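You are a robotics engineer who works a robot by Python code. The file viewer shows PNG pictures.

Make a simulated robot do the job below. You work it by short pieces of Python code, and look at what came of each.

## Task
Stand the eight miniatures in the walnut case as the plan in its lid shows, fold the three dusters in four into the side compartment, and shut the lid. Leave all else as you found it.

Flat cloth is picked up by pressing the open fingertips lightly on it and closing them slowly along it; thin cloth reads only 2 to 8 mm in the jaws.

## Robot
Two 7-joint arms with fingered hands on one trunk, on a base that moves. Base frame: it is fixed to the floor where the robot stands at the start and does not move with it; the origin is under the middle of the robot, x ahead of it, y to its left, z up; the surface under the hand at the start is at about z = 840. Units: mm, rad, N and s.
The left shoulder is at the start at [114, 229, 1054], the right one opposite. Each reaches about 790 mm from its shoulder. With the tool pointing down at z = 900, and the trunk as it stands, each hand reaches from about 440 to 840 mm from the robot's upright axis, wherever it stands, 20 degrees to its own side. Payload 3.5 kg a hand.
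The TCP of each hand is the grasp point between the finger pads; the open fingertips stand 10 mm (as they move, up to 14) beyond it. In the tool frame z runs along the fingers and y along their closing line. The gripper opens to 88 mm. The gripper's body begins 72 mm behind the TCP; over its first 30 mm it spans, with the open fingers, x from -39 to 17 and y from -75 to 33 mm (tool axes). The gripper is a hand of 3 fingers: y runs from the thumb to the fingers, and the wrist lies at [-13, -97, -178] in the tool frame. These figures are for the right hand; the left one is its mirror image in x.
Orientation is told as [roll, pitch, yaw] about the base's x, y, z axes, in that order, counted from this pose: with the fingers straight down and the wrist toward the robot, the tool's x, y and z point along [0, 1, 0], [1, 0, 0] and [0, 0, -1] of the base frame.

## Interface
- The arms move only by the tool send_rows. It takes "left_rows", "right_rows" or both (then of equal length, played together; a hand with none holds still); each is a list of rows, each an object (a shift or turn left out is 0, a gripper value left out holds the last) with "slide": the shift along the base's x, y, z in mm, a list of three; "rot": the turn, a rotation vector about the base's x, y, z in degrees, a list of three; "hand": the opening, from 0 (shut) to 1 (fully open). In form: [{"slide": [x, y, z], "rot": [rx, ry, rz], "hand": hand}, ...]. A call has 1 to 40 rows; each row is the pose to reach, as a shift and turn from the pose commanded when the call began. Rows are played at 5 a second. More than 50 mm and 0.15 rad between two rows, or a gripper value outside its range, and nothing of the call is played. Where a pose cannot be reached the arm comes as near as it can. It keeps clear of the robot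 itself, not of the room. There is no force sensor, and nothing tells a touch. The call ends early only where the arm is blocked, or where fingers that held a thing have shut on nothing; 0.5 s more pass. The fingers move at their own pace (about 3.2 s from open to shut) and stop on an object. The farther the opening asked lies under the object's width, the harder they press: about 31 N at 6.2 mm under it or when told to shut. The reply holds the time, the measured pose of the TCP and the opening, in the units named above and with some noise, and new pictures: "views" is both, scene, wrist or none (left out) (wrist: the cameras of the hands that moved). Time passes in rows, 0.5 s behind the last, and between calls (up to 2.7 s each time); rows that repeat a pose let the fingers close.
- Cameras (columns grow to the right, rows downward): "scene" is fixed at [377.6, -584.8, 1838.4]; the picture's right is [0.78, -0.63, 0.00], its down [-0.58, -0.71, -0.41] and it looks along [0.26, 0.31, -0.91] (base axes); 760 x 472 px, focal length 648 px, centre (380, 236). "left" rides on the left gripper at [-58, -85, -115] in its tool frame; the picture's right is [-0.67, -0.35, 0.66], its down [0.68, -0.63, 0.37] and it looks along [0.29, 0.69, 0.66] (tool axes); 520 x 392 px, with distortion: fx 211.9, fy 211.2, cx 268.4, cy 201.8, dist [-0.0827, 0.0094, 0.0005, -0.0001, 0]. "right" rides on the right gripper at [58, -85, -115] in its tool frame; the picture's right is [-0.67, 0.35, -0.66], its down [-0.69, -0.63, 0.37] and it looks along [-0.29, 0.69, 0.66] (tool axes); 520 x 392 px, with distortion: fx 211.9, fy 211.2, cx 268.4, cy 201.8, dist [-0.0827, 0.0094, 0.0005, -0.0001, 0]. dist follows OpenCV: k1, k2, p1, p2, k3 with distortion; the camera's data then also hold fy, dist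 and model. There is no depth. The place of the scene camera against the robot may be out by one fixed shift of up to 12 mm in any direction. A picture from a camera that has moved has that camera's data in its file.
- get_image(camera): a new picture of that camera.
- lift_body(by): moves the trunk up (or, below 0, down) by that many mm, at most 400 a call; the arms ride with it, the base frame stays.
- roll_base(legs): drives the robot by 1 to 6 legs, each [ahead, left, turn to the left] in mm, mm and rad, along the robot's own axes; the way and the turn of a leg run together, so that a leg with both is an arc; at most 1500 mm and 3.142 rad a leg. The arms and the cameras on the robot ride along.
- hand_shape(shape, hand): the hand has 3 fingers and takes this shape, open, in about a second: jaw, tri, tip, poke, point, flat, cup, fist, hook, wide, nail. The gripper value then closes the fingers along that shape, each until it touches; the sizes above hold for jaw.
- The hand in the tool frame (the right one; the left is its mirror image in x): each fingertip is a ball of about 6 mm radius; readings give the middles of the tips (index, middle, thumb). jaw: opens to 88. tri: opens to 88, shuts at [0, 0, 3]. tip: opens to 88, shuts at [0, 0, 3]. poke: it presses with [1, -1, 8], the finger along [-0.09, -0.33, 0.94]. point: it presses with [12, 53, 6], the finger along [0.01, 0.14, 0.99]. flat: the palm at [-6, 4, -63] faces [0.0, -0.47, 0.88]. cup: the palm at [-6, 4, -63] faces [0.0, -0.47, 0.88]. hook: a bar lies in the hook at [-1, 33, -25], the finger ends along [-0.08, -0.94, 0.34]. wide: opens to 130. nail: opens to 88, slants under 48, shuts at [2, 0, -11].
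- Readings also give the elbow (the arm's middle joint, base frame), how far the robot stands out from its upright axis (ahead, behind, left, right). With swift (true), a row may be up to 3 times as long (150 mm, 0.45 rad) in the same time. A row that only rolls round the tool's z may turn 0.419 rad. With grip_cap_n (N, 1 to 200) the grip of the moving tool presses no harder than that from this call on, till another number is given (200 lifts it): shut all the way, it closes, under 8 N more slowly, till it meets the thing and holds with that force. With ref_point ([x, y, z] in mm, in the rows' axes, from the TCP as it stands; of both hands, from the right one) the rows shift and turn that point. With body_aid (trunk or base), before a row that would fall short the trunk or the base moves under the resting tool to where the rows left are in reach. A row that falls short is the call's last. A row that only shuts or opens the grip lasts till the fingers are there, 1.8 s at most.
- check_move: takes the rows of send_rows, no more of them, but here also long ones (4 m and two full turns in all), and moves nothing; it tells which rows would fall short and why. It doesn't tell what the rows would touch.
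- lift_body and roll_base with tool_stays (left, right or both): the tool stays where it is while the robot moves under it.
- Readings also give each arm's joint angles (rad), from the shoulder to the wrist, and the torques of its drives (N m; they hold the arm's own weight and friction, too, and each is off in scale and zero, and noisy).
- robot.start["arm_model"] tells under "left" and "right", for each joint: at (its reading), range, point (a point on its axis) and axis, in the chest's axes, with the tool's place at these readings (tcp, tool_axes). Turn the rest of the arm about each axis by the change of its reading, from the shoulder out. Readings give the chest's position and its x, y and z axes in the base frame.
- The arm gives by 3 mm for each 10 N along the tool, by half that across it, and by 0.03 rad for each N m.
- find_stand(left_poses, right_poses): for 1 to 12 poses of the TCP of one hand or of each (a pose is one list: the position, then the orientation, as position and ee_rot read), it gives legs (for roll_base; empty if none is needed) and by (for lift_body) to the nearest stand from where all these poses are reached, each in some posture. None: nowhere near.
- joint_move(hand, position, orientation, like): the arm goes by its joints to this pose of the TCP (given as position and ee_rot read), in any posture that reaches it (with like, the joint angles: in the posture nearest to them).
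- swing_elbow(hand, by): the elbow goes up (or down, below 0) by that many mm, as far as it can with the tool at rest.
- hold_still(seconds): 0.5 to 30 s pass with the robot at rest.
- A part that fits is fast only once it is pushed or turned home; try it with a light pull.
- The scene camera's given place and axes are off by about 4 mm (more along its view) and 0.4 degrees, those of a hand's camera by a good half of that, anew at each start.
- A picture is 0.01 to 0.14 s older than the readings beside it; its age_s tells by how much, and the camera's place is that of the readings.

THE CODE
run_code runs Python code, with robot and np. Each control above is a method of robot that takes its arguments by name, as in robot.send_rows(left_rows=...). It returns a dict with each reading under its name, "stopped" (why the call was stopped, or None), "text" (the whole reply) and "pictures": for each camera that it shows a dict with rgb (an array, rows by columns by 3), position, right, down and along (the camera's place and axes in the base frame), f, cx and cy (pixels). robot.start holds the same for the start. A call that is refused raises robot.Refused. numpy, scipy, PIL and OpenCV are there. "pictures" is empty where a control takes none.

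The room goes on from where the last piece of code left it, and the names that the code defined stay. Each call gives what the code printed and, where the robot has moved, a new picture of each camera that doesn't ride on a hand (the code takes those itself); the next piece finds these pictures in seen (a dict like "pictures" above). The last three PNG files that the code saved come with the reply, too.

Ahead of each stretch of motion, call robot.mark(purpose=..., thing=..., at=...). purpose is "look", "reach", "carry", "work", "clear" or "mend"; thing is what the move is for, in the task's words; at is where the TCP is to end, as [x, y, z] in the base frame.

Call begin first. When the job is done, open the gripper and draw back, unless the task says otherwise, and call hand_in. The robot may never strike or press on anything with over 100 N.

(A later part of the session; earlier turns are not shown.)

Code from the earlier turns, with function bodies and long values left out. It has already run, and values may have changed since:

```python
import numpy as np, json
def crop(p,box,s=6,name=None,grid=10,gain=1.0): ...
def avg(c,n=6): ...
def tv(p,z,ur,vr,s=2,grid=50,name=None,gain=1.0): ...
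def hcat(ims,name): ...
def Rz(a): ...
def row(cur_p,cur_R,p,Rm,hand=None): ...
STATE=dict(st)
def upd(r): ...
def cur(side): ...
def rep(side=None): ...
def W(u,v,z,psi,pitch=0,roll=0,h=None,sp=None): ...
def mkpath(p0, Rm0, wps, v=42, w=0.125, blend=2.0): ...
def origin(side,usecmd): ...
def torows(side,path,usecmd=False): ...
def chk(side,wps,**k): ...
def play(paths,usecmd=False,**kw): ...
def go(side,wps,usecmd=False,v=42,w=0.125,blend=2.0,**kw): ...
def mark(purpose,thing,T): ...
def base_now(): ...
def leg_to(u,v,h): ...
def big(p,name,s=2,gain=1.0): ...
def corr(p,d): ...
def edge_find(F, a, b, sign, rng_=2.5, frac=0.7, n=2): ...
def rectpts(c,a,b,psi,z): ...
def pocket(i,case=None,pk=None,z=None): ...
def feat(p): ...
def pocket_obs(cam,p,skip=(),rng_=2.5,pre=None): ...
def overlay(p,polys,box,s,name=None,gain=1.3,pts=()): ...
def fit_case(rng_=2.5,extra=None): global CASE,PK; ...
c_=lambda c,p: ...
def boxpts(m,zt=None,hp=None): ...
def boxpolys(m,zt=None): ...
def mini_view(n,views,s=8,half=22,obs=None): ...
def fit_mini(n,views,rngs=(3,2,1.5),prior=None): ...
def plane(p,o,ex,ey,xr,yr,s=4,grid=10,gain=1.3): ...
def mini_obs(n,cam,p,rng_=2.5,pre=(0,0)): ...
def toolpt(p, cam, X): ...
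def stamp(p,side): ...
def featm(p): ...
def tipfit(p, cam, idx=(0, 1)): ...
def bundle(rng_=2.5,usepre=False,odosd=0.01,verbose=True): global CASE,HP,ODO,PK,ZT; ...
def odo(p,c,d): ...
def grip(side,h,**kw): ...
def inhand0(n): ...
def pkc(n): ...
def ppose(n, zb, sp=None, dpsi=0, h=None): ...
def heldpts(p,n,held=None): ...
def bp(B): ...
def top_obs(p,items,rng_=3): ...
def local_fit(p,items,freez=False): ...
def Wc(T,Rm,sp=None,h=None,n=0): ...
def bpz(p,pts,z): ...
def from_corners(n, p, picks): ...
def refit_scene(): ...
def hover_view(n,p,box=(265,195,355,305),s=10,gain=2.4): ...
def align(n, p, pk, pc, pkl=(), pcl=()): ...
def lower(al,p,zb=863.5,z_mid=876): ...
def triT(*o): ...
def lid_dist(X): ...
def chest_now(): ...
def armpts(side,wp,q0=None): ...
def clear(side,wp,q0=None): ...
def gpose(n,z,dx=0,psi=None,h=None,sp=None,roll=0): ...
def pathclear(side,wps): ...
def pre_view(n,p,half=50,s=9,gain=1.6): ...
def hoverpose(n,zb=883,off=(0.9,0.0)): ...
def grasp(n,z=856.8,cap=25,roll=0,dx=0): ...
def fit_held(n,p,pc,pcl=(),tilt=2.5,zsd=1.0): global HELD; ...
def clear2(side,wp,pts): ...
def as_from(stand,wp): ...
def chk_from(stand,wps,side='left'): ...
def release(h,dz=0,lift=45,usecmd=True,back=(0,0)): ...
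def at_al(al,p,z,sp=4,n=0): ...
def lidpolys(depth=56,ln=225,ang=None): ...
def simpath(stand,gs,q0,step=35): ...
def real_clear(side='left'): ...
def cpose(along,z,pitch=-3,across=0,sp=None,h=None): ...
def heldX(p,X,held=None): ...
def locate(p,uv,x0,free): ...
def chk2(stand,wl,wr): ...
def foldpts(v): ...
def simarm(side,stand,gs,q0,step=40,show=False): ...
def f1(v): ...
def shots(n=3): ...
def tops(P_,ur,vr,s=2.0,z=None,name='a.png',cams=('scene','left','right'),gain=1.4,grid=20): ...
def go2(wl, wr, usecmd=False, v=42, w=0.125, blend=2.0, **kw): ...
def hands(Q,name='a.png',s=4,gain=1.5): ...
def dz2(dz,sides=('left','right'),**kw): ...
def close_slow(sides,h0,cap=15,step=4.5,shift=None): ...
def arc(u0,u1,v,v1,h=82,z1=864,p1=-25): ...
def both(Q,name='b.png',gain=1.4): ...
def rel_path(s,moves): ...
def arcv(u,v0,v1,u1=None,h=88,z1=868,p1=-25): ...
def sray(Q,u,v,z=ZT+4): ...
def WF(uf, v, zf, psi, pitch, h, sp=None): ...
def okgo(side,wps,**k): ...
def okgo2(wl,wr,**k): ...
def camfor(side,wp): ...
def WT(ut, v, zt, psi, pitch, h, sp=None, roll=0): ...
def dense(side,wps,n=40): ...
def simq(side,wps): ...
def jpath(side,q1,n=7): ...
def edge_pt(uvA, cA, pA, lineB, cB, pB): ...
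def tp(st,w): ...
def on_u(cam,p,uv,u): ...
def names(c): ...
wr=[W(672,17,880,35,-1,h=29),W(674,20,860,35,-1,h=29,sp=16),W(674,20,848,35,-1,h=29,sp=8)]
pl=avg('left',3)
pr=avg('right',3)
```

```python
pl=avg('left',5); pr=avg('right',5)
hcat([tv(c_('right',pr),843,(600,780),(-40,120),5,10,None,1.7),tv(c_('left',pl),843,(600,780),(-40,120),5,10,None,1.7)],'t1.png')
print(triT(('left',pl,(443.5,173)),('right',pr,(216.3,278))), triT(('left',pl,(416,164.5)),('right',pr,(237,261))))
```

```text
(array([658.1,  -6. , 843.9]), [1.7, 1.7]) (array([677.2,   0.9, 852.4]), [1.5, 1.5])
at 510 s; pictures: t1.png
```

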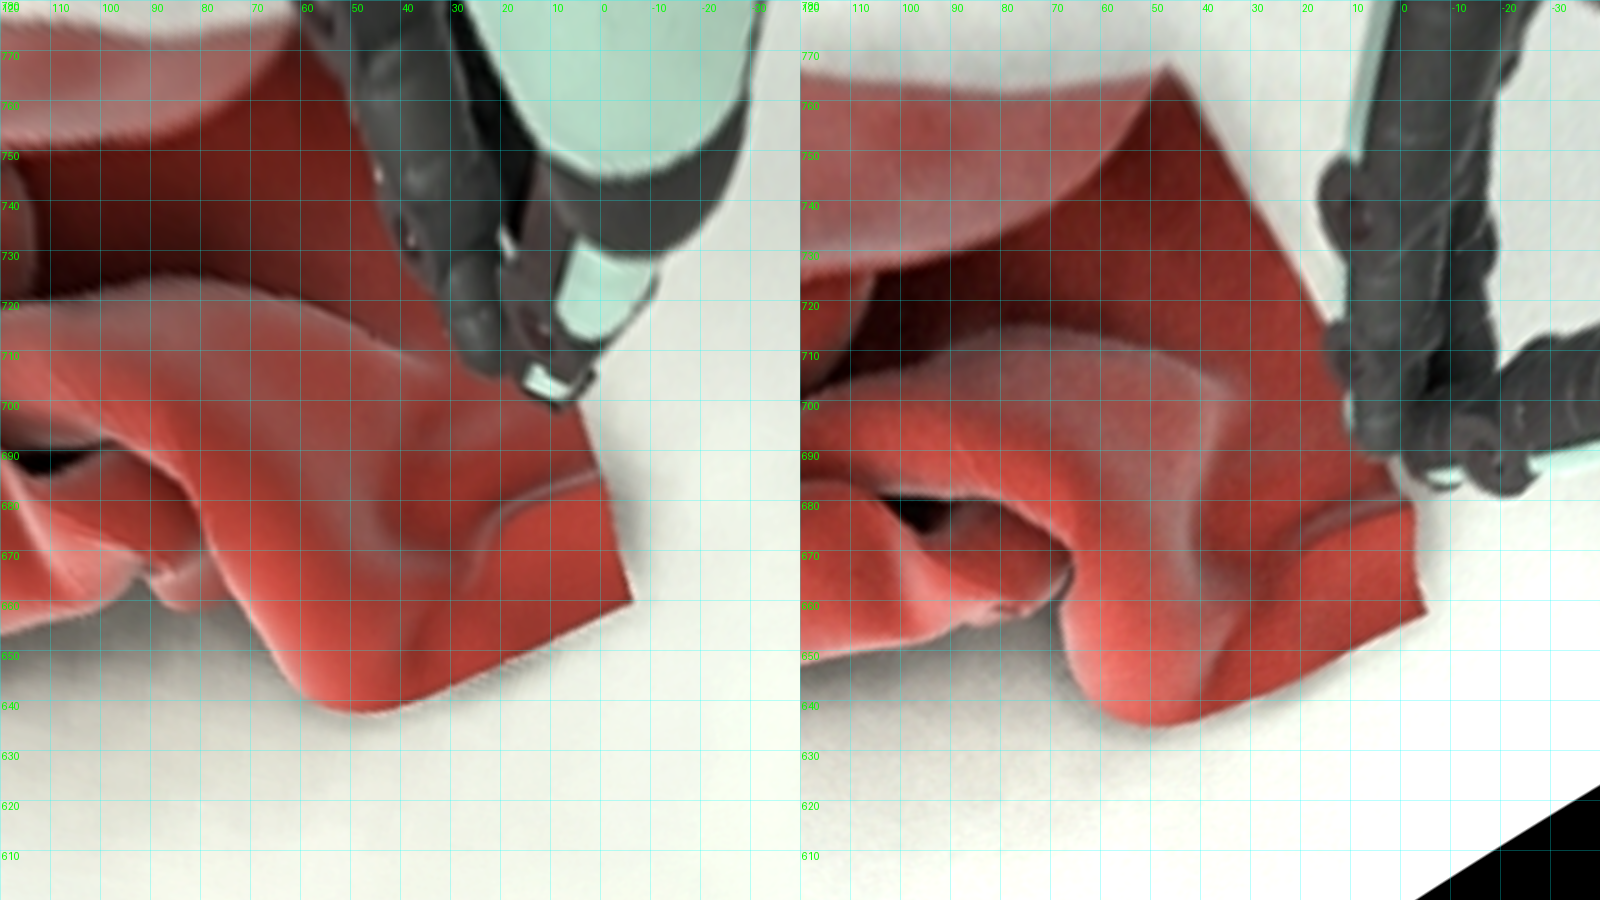

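```python
mark('mend','red duster',(680,18,848))
r=play({'right':[(W(673,14,886,32,-1)['p'],W(673,14,886,32,-1)['R'],38)]+[(W(677,16,z_,28,-1)['p'],W(677,16,z_,28,-1)['R'],38) for z_ in (880,875,870)]
   +[(W(680,17,z_,26,-1)['p'],W(680,17,z_,26,-1)['R'],38) for z_ in (865,860,855,851,848.3)]},False)
rep('right')
close_slow(['right'],38,cap=15)
play({'right':rel_path('right',[((0,0,1.8),1,0),((0,0,2.8),2,0)])},True); rep('right'); print(STATE['right_fingertips'])
pl=avg('left',3); pr=avg('right',3)
hcat([crop(pl,(330,120,480,250),6,None,10,1.7),crop(pr,(190,180,320,310),6,None,10,1.8)],'c1.png')
```

```text
right T [679.6  17.1 851.1] roll,pitch,psi [ 0.1 -1.1 26.2] w 37.6 q [ 1.73  0.7  -1.24  1.03  1.66 -1.08  0.59] elbT [ 352. -199. 1032.]
t 512.0 stopped None
left T [679.5 121.5 925.3] roll,pitch,psi [ 0.  -1.2 -6.9] w 0.0 q [ 1.8   0.42 -0.89  0.88  1.33 -1.56  1.13] elbT [ 361.  325. 1037.]
right T [680.   17.  849.3] roll,pitch,psi [ 0.1 -1.3 26.1] w 9.9 q [ 1.73  0.7  -1.24  1.04  1.65 -1.08  0.6 ] elbT [ 352. -201. 1031.]
t 515.4 stopped None
right [[5.1, 8.9, 2.2], [-8.6, 10.5, 1.8], [1.0, -3.6, 0.3]]
right T [680.   17.  850.9] roll,pitch,psi [ 0.1 -1.2 26.1] w 6.5 q [ 1.73  0.7  -1.24  1.04  1.65 -1.08  0.6 ] elbT [ 352. -201. 1032.]
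t 516.5 stopped None
[[6.5, 8.1, 3.6], [-8.6, 9.0, 1.9], [1.5, -3.3, 1.2]]
at 517 s; pictures: scene, c1.png
```

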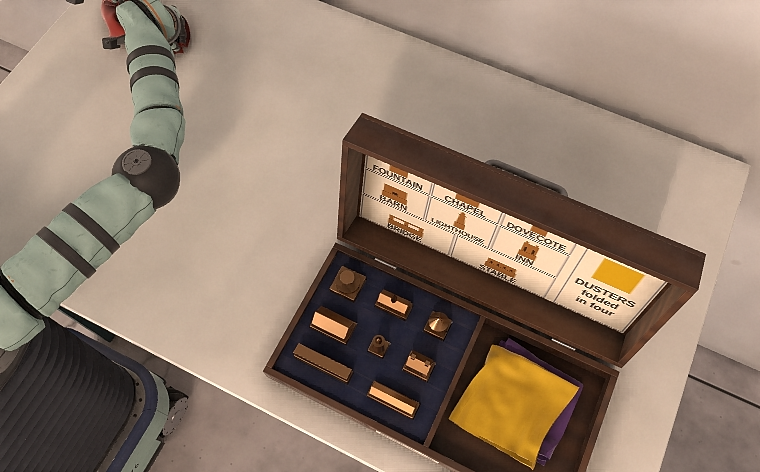

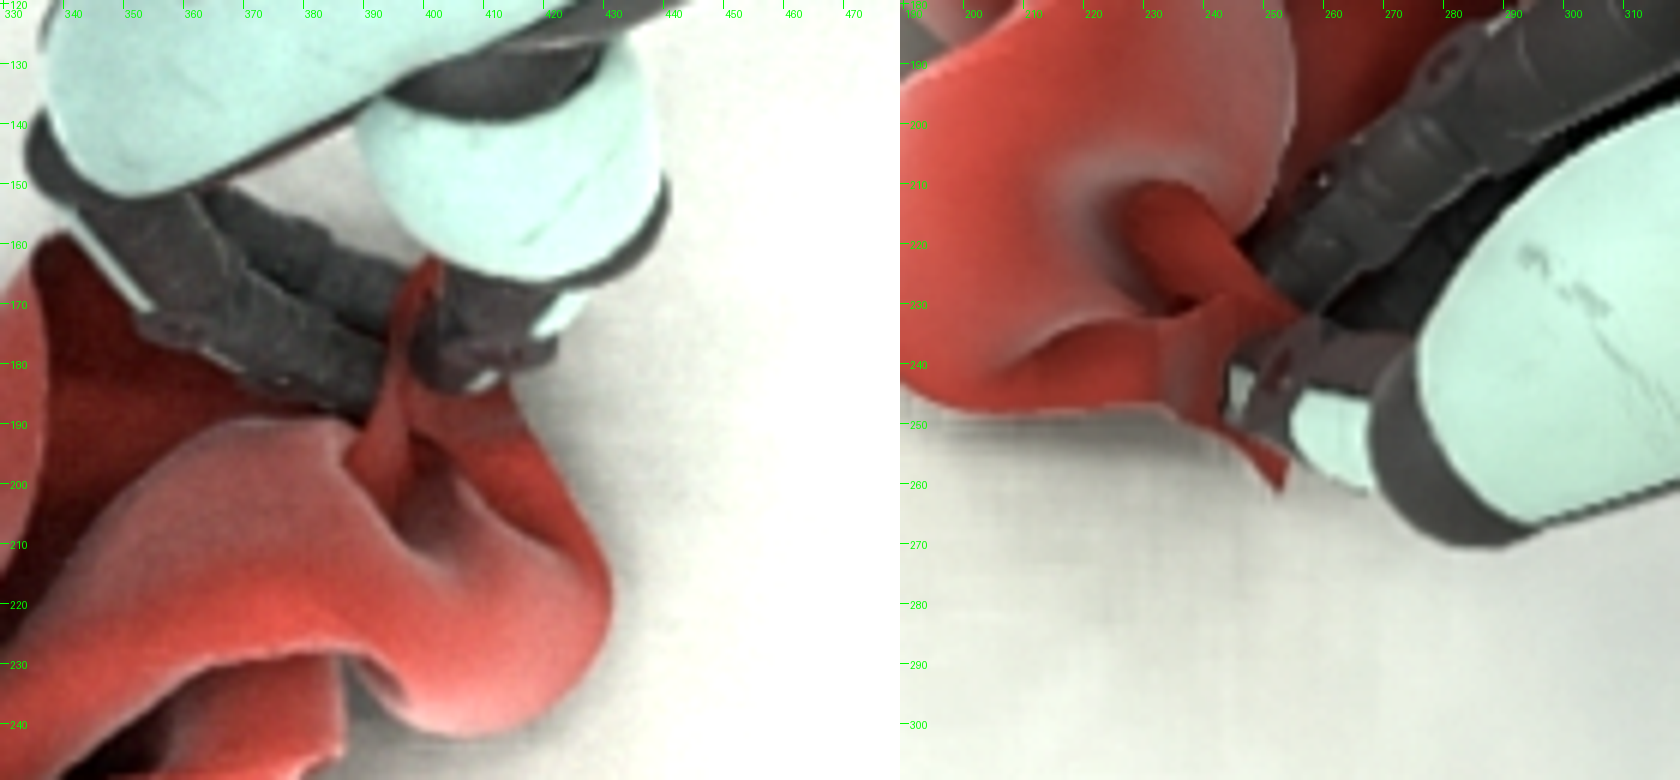

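```python
wl=[W(676,135,945,-8,-2),W(660,170,1010,-10,-5),W(610,182,1145,-12,-10)]
wr=[W(676,5,900,30,-1),W(660,-15,995,50,-5),W(610,-18,1145,68,-12)]
wl2=[W(595,182,1100,-10,-8),W(510,182,1060,-5,-4),W(420,182,1000,0,2),W(385,182,935,0,8),W(440,182,945,5,6),W(560,182,860,15,4)]
wr2=[W(595,-18,1100,70,-8),W(510,-18,1060,75,-4),W(420,-18,1000,80,-2),W(385,-18,935,85,-1),W(440,-18,945,88,-1),W(560,-18,860,95,-1)]
print(chk2(None,dense('left',wl+wl2),None),chk2(None,None,dense('right',wr+wr2)))
simq('left',wl+wl2); simq('right',wr+wr2)
```

```text
ok ok
   [ 652.  171. 1030.] [ 1.87  0.65 -0.85  1.15  1.52 -1.71  1.17] 0.0 [ 358.  388. 1077.]
   [ 593.  182. 1111.] [ 2.04  0.84 -0.96  1.38  1.76 -1.82  1.36] 0.0 [ 335.  426. 1137.]
   [ 460.  182. 1026.] [ 2.2   1.07 -1.32  1.99  1.99 -1.81  1.96] 0.0 [ 295.  477. 1176.]
   [425. 182. 939.] [ 2.2   1.04 -1.53  2.13  1.93 -1.68  2.17] 0.0 [ 303.  470. 1170.]
   [552. 182. 866.] [ 1.95  0.83 -1.51  1.66  1.67 -1.65  2.08] 0.0 [ 345.  430. 1094.]
   [560. 182. 860.] [ 1.92  0.81 -1.49  1.62  1.64 -1.65  2.07] 0.0 [ 348.  427. 1085.]
   [667.  -7. 956.] [ 1.73  0.75 -0.86  1.    1.86 -1.41  0.25] 0.0 [ 351. -213. 1045.]
   [ 624.  -17. 1103.] [ 1.87  0.67 -0.35  0.8   2.06 -1.98  0.09] 0.0 [ 353. -187. 1091.]
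   [ 530.  -18. 1069.] [ 1.66  0.84 -0.4   1.36  2.36 -2.07  0.31] 0.1 [ 337. -250. 1044.]
   [405. -18. 971.] [ 1.34  1.1  -0.46  2.01  2.37 -1.73  0.29] 0.1 [ 278. -334. 1001.]
   [494. -18. 906.] [ 1.32  0.86 -0.51  1.58  2.32 -1.89 -0.08] 0.1 [ 309. -282.  958.]
   [560. -18. 860.] [ 1.37  0.65 -0.45  1.16  2.22 -2.02 -0.34] 0.1 [ 332. -224.  942.]
at 517 s; pictures: scene
```

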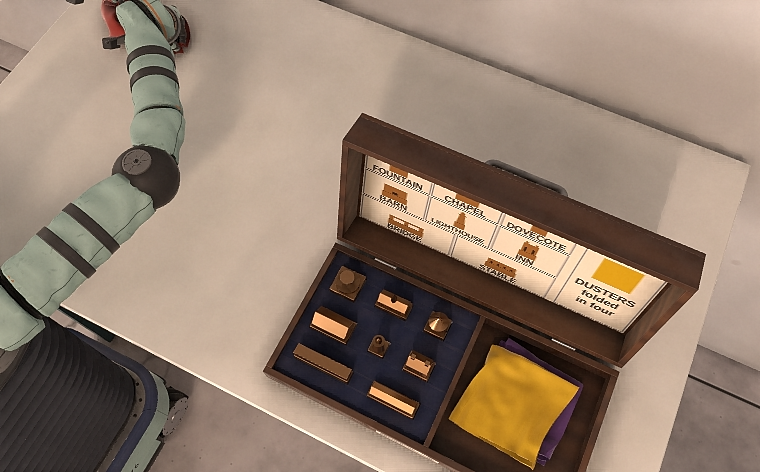

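```python
mark('work','red duster',(610,-18,1145))
okgo2(wl,wr,v=24)
print(STATE['left_fingertips'],STATE['right_fingertips'])
Q=shots(2); both(Q,'b0.png')
```

```text
left T [ 609.4  182.1 1145.2] roll,pitch,psi [ -0.3  -9.8 -12.1] w 0.0 q [ 2.01  0.72 -0.72  1.23  1.68 -1.96  1.25] elbT [ 342.  398. 1128.]
right T [ 610.5  -17.2 1145.7] roll,pitch,psi [ -0.1 -12.   68. ] w 5.8 q [ 2.08  0.8  -0.82  0.7   2.48 -1.84 -0.08] elbT [ 332. -201. 1148.]
t 520.0 stopped None
[[-6.3, 0.9, 2.5], [10.5, 0.1, 3.9], [2.4, -1.5, 3.0]] [[6.5, 8.1, 3.6], [-8.9, 10.4, 2.8], [1.5, -3.3, 1.2]]
at 521 s; pictures: scene, b0.png
```

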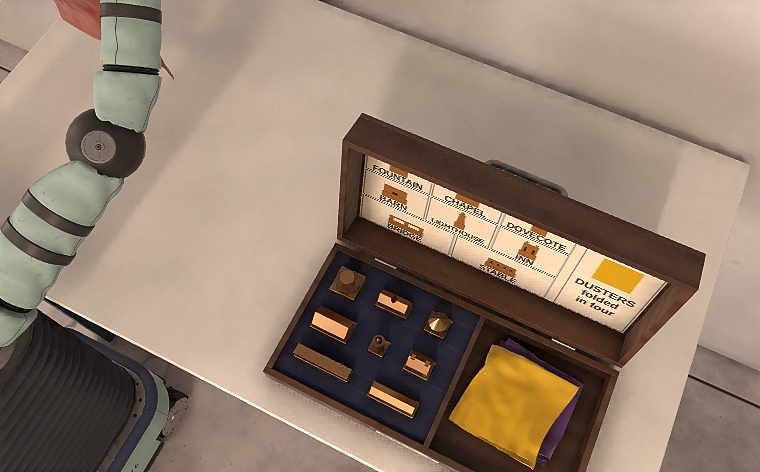

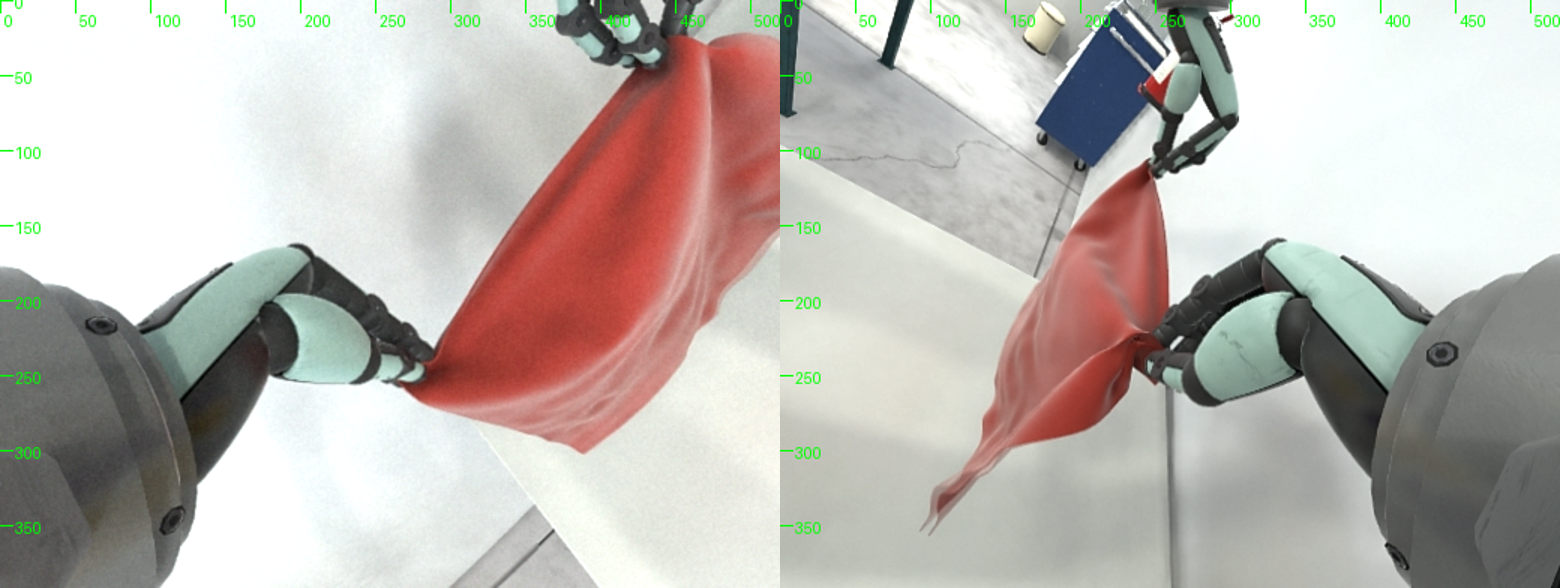

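```python
pl=avg('left',3); pr=avg('right',3); ps=avg('scene',2)
hcat([crop(pl,(250,0,520,320),3,None,20,1.4),crop(pr,(80,90,290,370),3,None,20,1.5)],'c1.png')
crop(ps,(40,0,200,100),6,'c2.png',10,1.3)
```

```text
at 524 s; pictures: c1.png, c2.png
```

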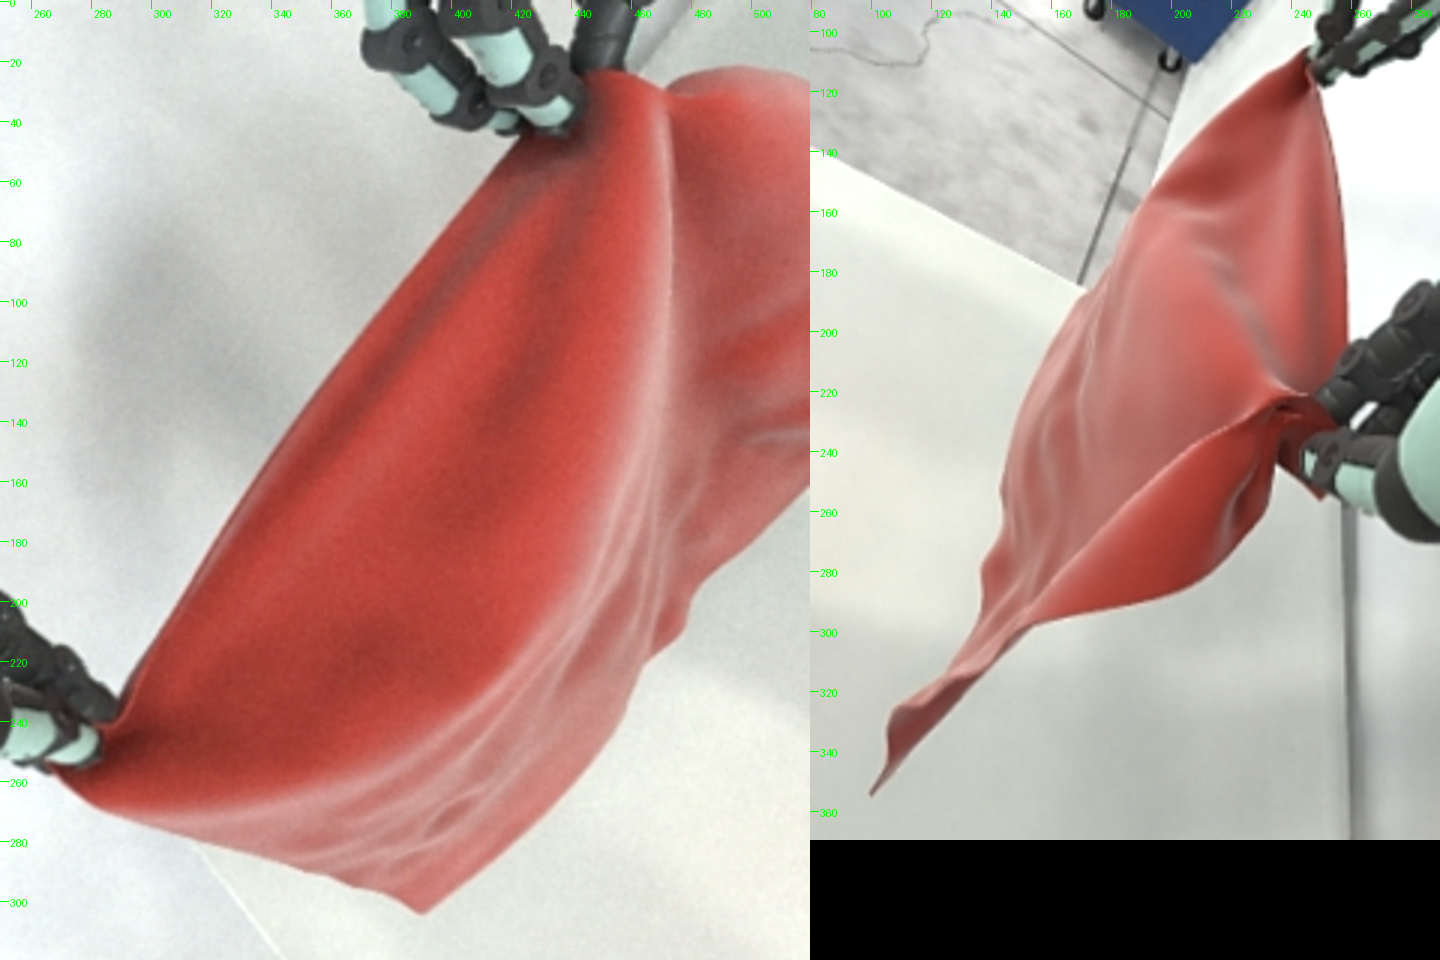

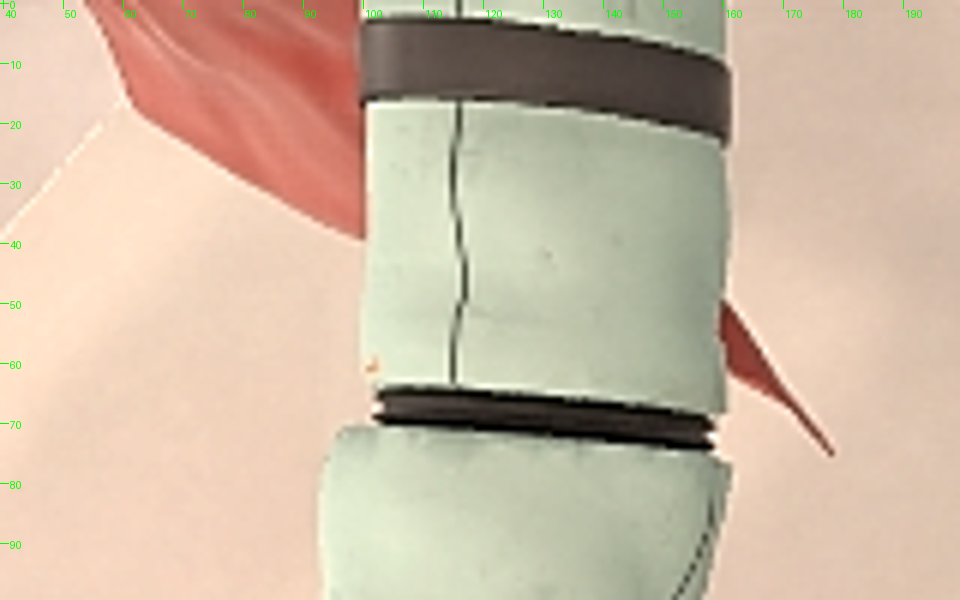

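```python
print(triT(('left',pl,(390,304)),('scene',ps,(61,17))), triT(('right',pr,(100,354)),('scene',ps,(178,75.5))))
mark('work','red duster',(380,-21,928))
pts=[(598,1098,-10,-8,70,-8),(522,1064,-6,-4,75,-4),(436,1008,-2,2,80,-2),(400,965,0,6,83,-1),(378,928,0,9,85,-1)]
wl=[W(u,183,z,a,b) for u,z,a,b,c,d in pts]; wr=[W(u,-21,z,c,d) for u,z,a,b,c,d in pts]
c1=chk2(None,dense('left',wl),None); c2=chk2(None,None,dense('right',wr)); print(c1,c2)
if c1==c2=='ok':
    okgo2(wl,wr,v=22)
    Q=shots(4); both(Q,'b0.png')
    tops(Q,(320,620),(-110,290),1.5,844,'t1.png')
```

```text
(array([595. , 182.8, 930.6]), [2.4, 1.5]) (array([580.8, -74.8, 926.4]), [3.3, 2.1])
ok ok
left T [377.3 182.6 927.9] roll,pitch,psi [ 0.3  8.8 -0. ] w 0.0 q [ 1.89  1.01 -1.13  2.29  2.06 -2.07  2.38] elbT [ 318.  482. 1103.]
right T [376.2 -21.6 927.7] roll,pitch,psi [-0.1 -1.1 84.9] w 5.6 q [ 1.4   1.33 -0.75  2.16  2.31 -1.35  0.05] elbT [ 242. -368. 1042.]
t 528.5 stopped None
at 529 s; pictures: scene, b0.png, t1.png
```

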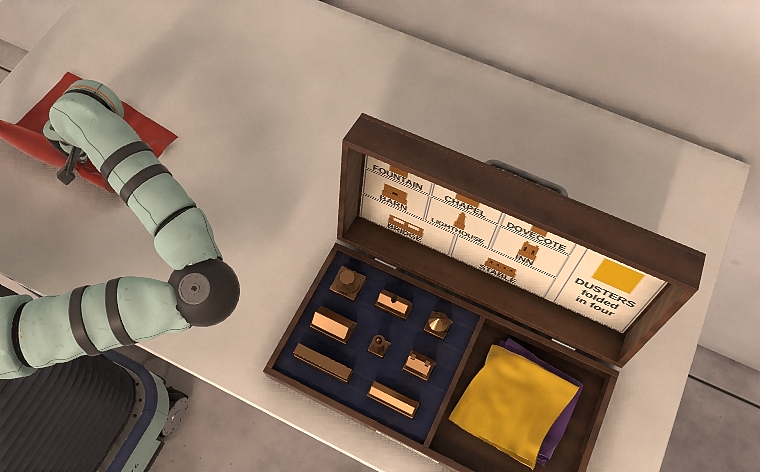

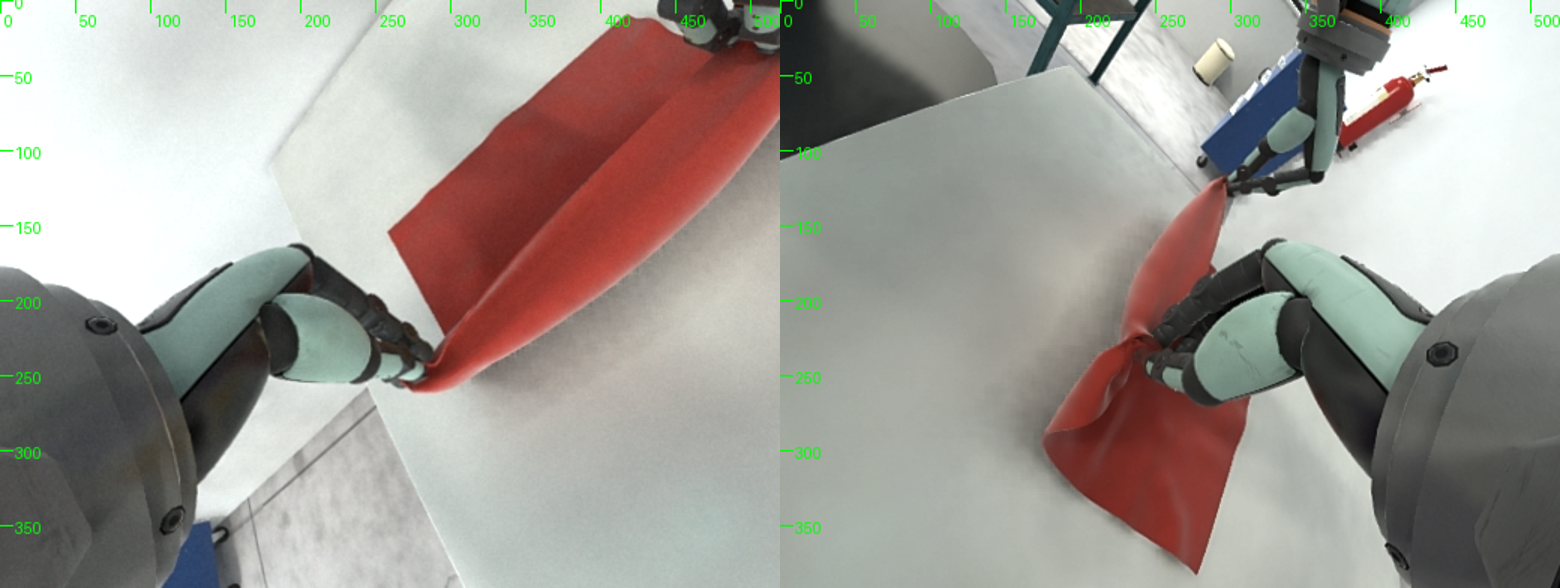

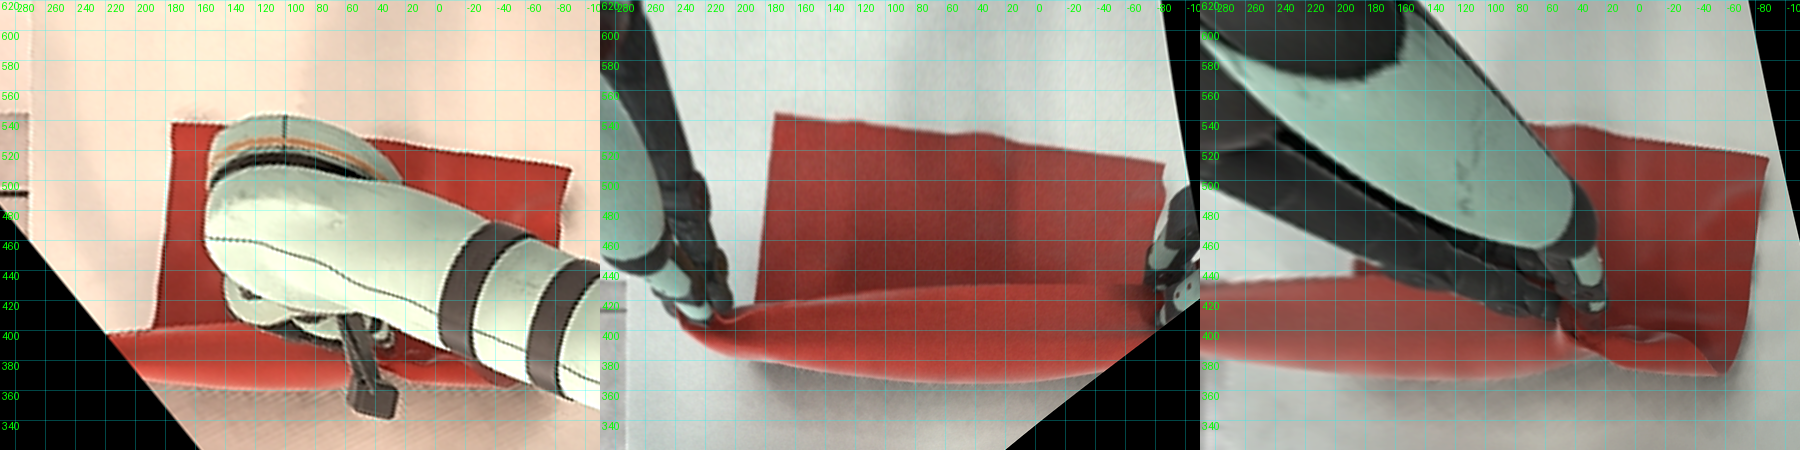

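```python
mark('work','red duster',(497,-42,874))
wl=[W(428,177,946,5,8),W(492,167,918,14,6),W(525,162,874,20,5)]
wr=[W(405,-27,943,87,-1),W(465,-38,916,90,-1),W(497,-42,874,92,-1)]
c1=chk2(None,dense('left',wl),None); c2=chk2(None,None,dense('right',wr)); print(c1,c2)
if c1==c2=='ok':
    okgo2(wl,wr,v=20)
    Q=shots(4); both(Q,'b0.png')
    tops(Q,(320,620),(-130,270),1.5,846,'t1.png')
```

```text
ok ok
left T [524.4 161.4 874.1] roll,pitch,psi [ 0.   5.1 20.3] w 0.0 q [ 1.78  0.74 -1.22  1.72  1.76 -2.07  2.37] elbT [ 351.  419. 1050.]
right T [496.9 -42.3 873.8] roll,pitch,psi [ 0.3 -1.1 92.2] w 5.4 q [ 1.4   1.06 -0.82  1.58  2.4  -1.58 -0.36] elbT [ 290. -318.  997.]
t 531.6 stopped None
at 533 s; pictures: scene, b0.png, t1.png
```

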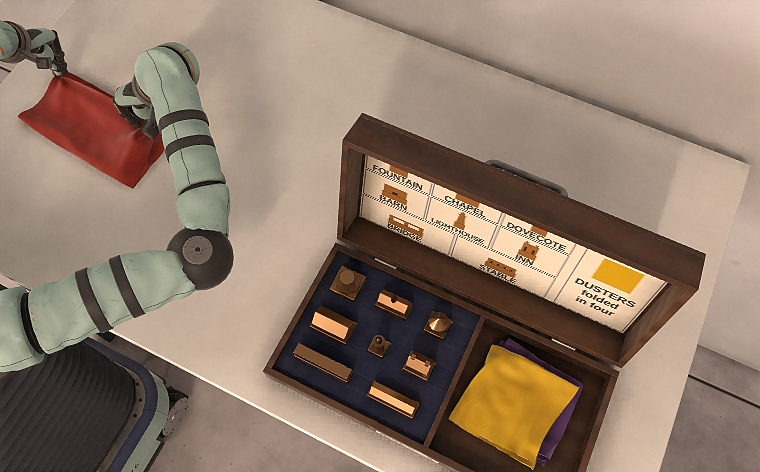

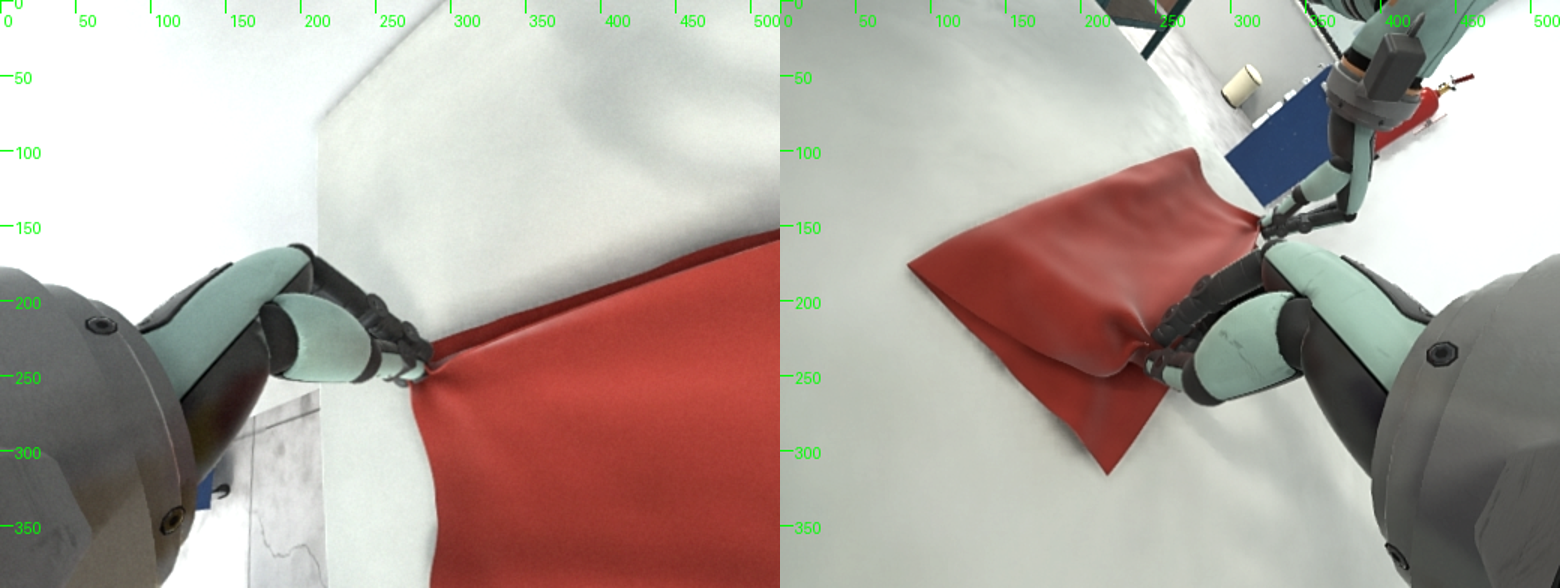

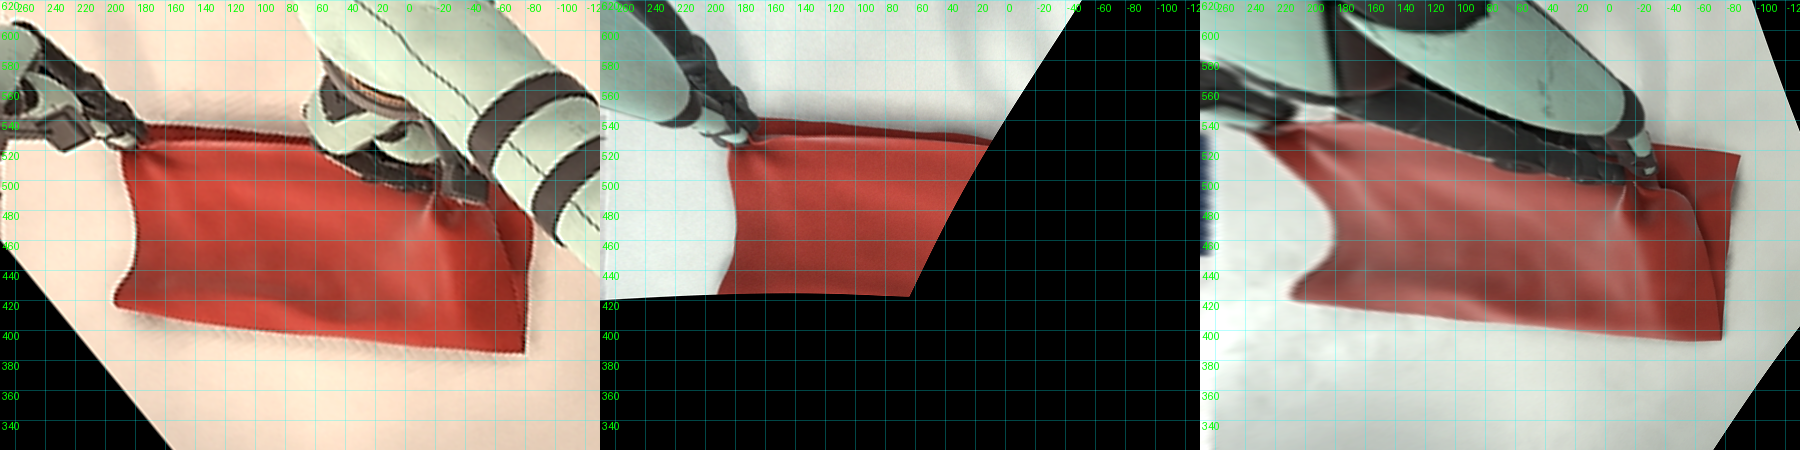

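```python
okgo2([W(536,162,855.5,22,5)],[W(504,-44,855.5,92,-1)],v=12)
mark('clear','red duster',(560,175,880))
dl=np.array([np.cos(np.radians(25)),np.sin(np.radians(25)),0]); dr=np.array([np.cos(np.radians(-88)),np.sin(np.radians(-88)),0]); up=np.array([0,0,1.])
pl_=rel_path('left',[(dl*13+up*1,5,30),(dl*22+up*8,2,30),(dl*28+up*22,2,30)])
pr_=rel_path('right',[(dr*13+up*1,5,36),(dr*18+up*8,2,36),(dr*22+up*22,2,36)])
play({'left':pl_,'right':pr_},True); rep()
print(STATE['left_fingertips'],STATE['right_fingertips'])
Q=shots(4); both(Q,'b0.png')
hands(Q,'c1.png',4,1.7)
```

```text
left T [536.5 162.5 855.9] roll,pitch,psi [ 0.   4.9 21.6] w 0.0 q [ 1.75  0.72 -1.23  1.66  1.69 -2.04  2.35] elbT [ 352.  415. 1038.]
right T [504.1 -43.5 855.6] roll,pitch,psi [-0.3 -1.  92.1] w 5.4 q [ 1.36  1.03 -0.82  1.56  2.35 -1.56 -0.41] elbT [ 291. -316.  987.]
t 536.7 stopped None
left T [563.3 174.  876.6] roll,pitch,psi [ 0.2  4.8 21.6] w 30.4 q [ 1.77  0.72 -1.19  1.56  1.69 -2.02  2.22] elbT [ 352.  414. 1045.]
right T [505.8 -66.  877.7] roll,pitch,psi [-0.3 -0.9 91.7] w 34.2 q [ 1.39  1.09 -0.8   1.54  2.43 -1.62 -0.41] elbT [ 284. -326. 1000.]
t 539.6 stopped None
[[-5.0, 21.1, 3.2], [9.0, 20.8, 4.2], [0.6, -22.2, 3.1]] [[5.0, 24.1, 4.1], [-8.3, 24.3, 2.9], [0.1, -24.9, 2.8]]
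at 540 s; pictures: scene, b0.png, c1.png
```

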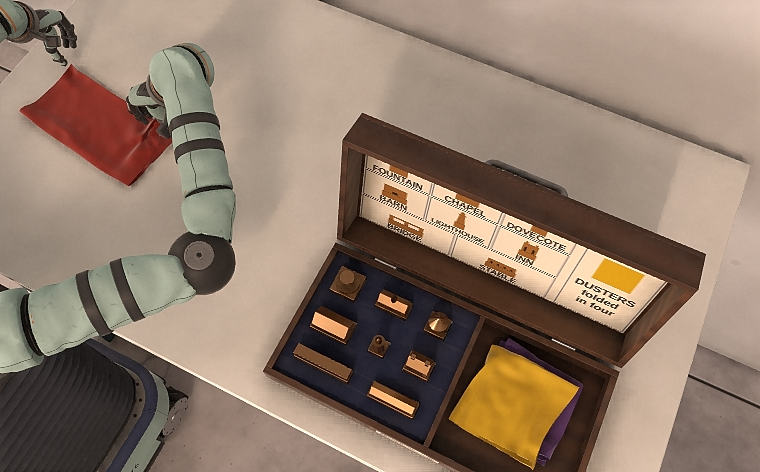

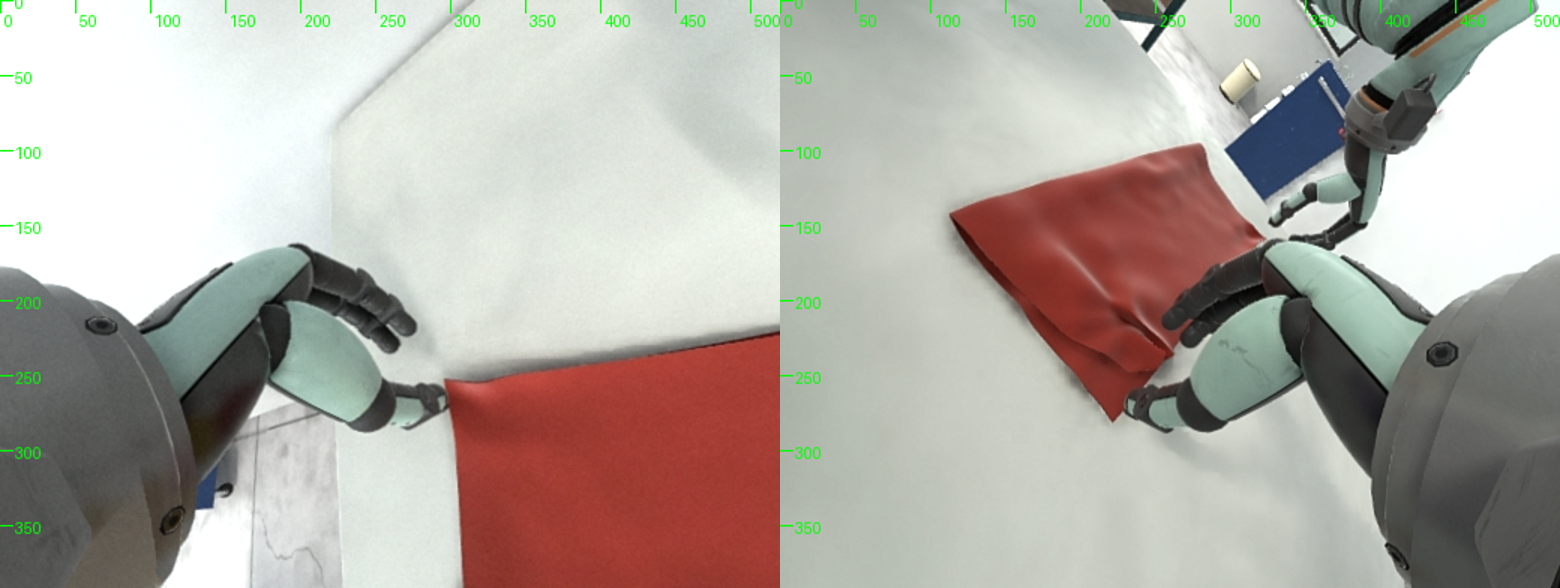

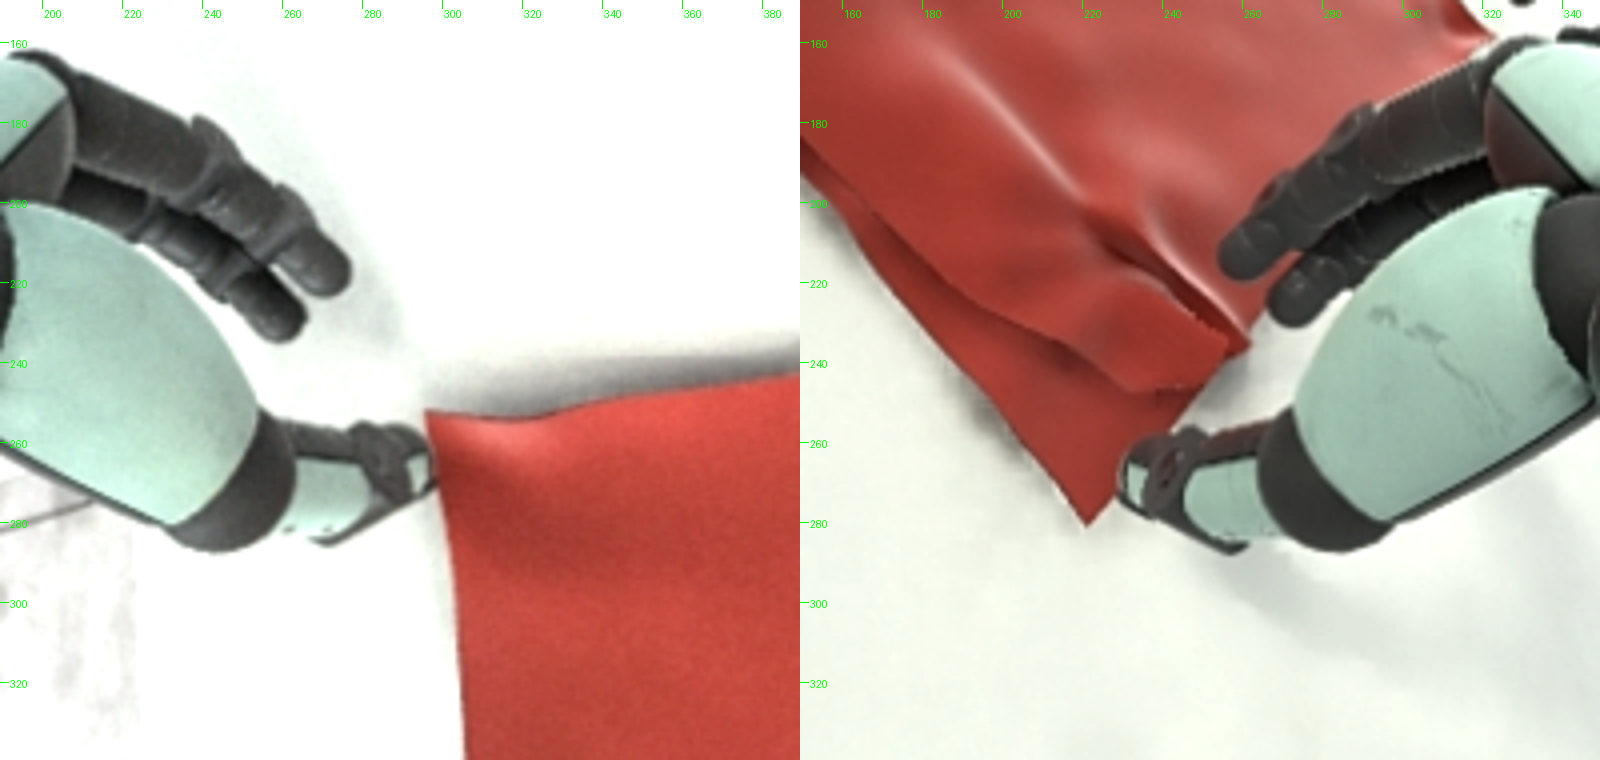

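```python
mark('reach','red duster',(465,48,895))
wl=[W(560,200,930,10,2,h=44),W(520,285,1040,-35,-8,h=44)]
wr=[W(495,-45,905,90,-1,h=42),W(465,46,895,84,-1,h=42)]
c1=chk2(None,dense('left',wl),None); c2=chk2(None,None,dense('right',wr)); print(c1,c2)
if c1==c2=='ok':
    okgo2(wl,wr)
    Q=shots(4); both(Q,'b0.png')
    tops(Q,(340,600),(-130,250),1.55,846,'t1.png')
```

```text
ok ok
left T [ 519.6  285.4 1040.5] roll,pitch,psi [ -0.4  -7.9 -34.6] w 43.0 q [ 1.53  1.22 -0.57  1.83  1.96 -1.63  0.84] elbT [ 268.  557. 1058.]
right T [464.6  46.4 894.8] roll,pitch,psi [-0.1 -0.8 84.3] w 40.3 q [ 1.52  0.98 -0.91  1.78  2.15 -1.39  0.  ] elbT [ 311. -291. 1013.]
t 542.8 stopped None
at 543 s; pictures: scene, b0.png, t1.png
```

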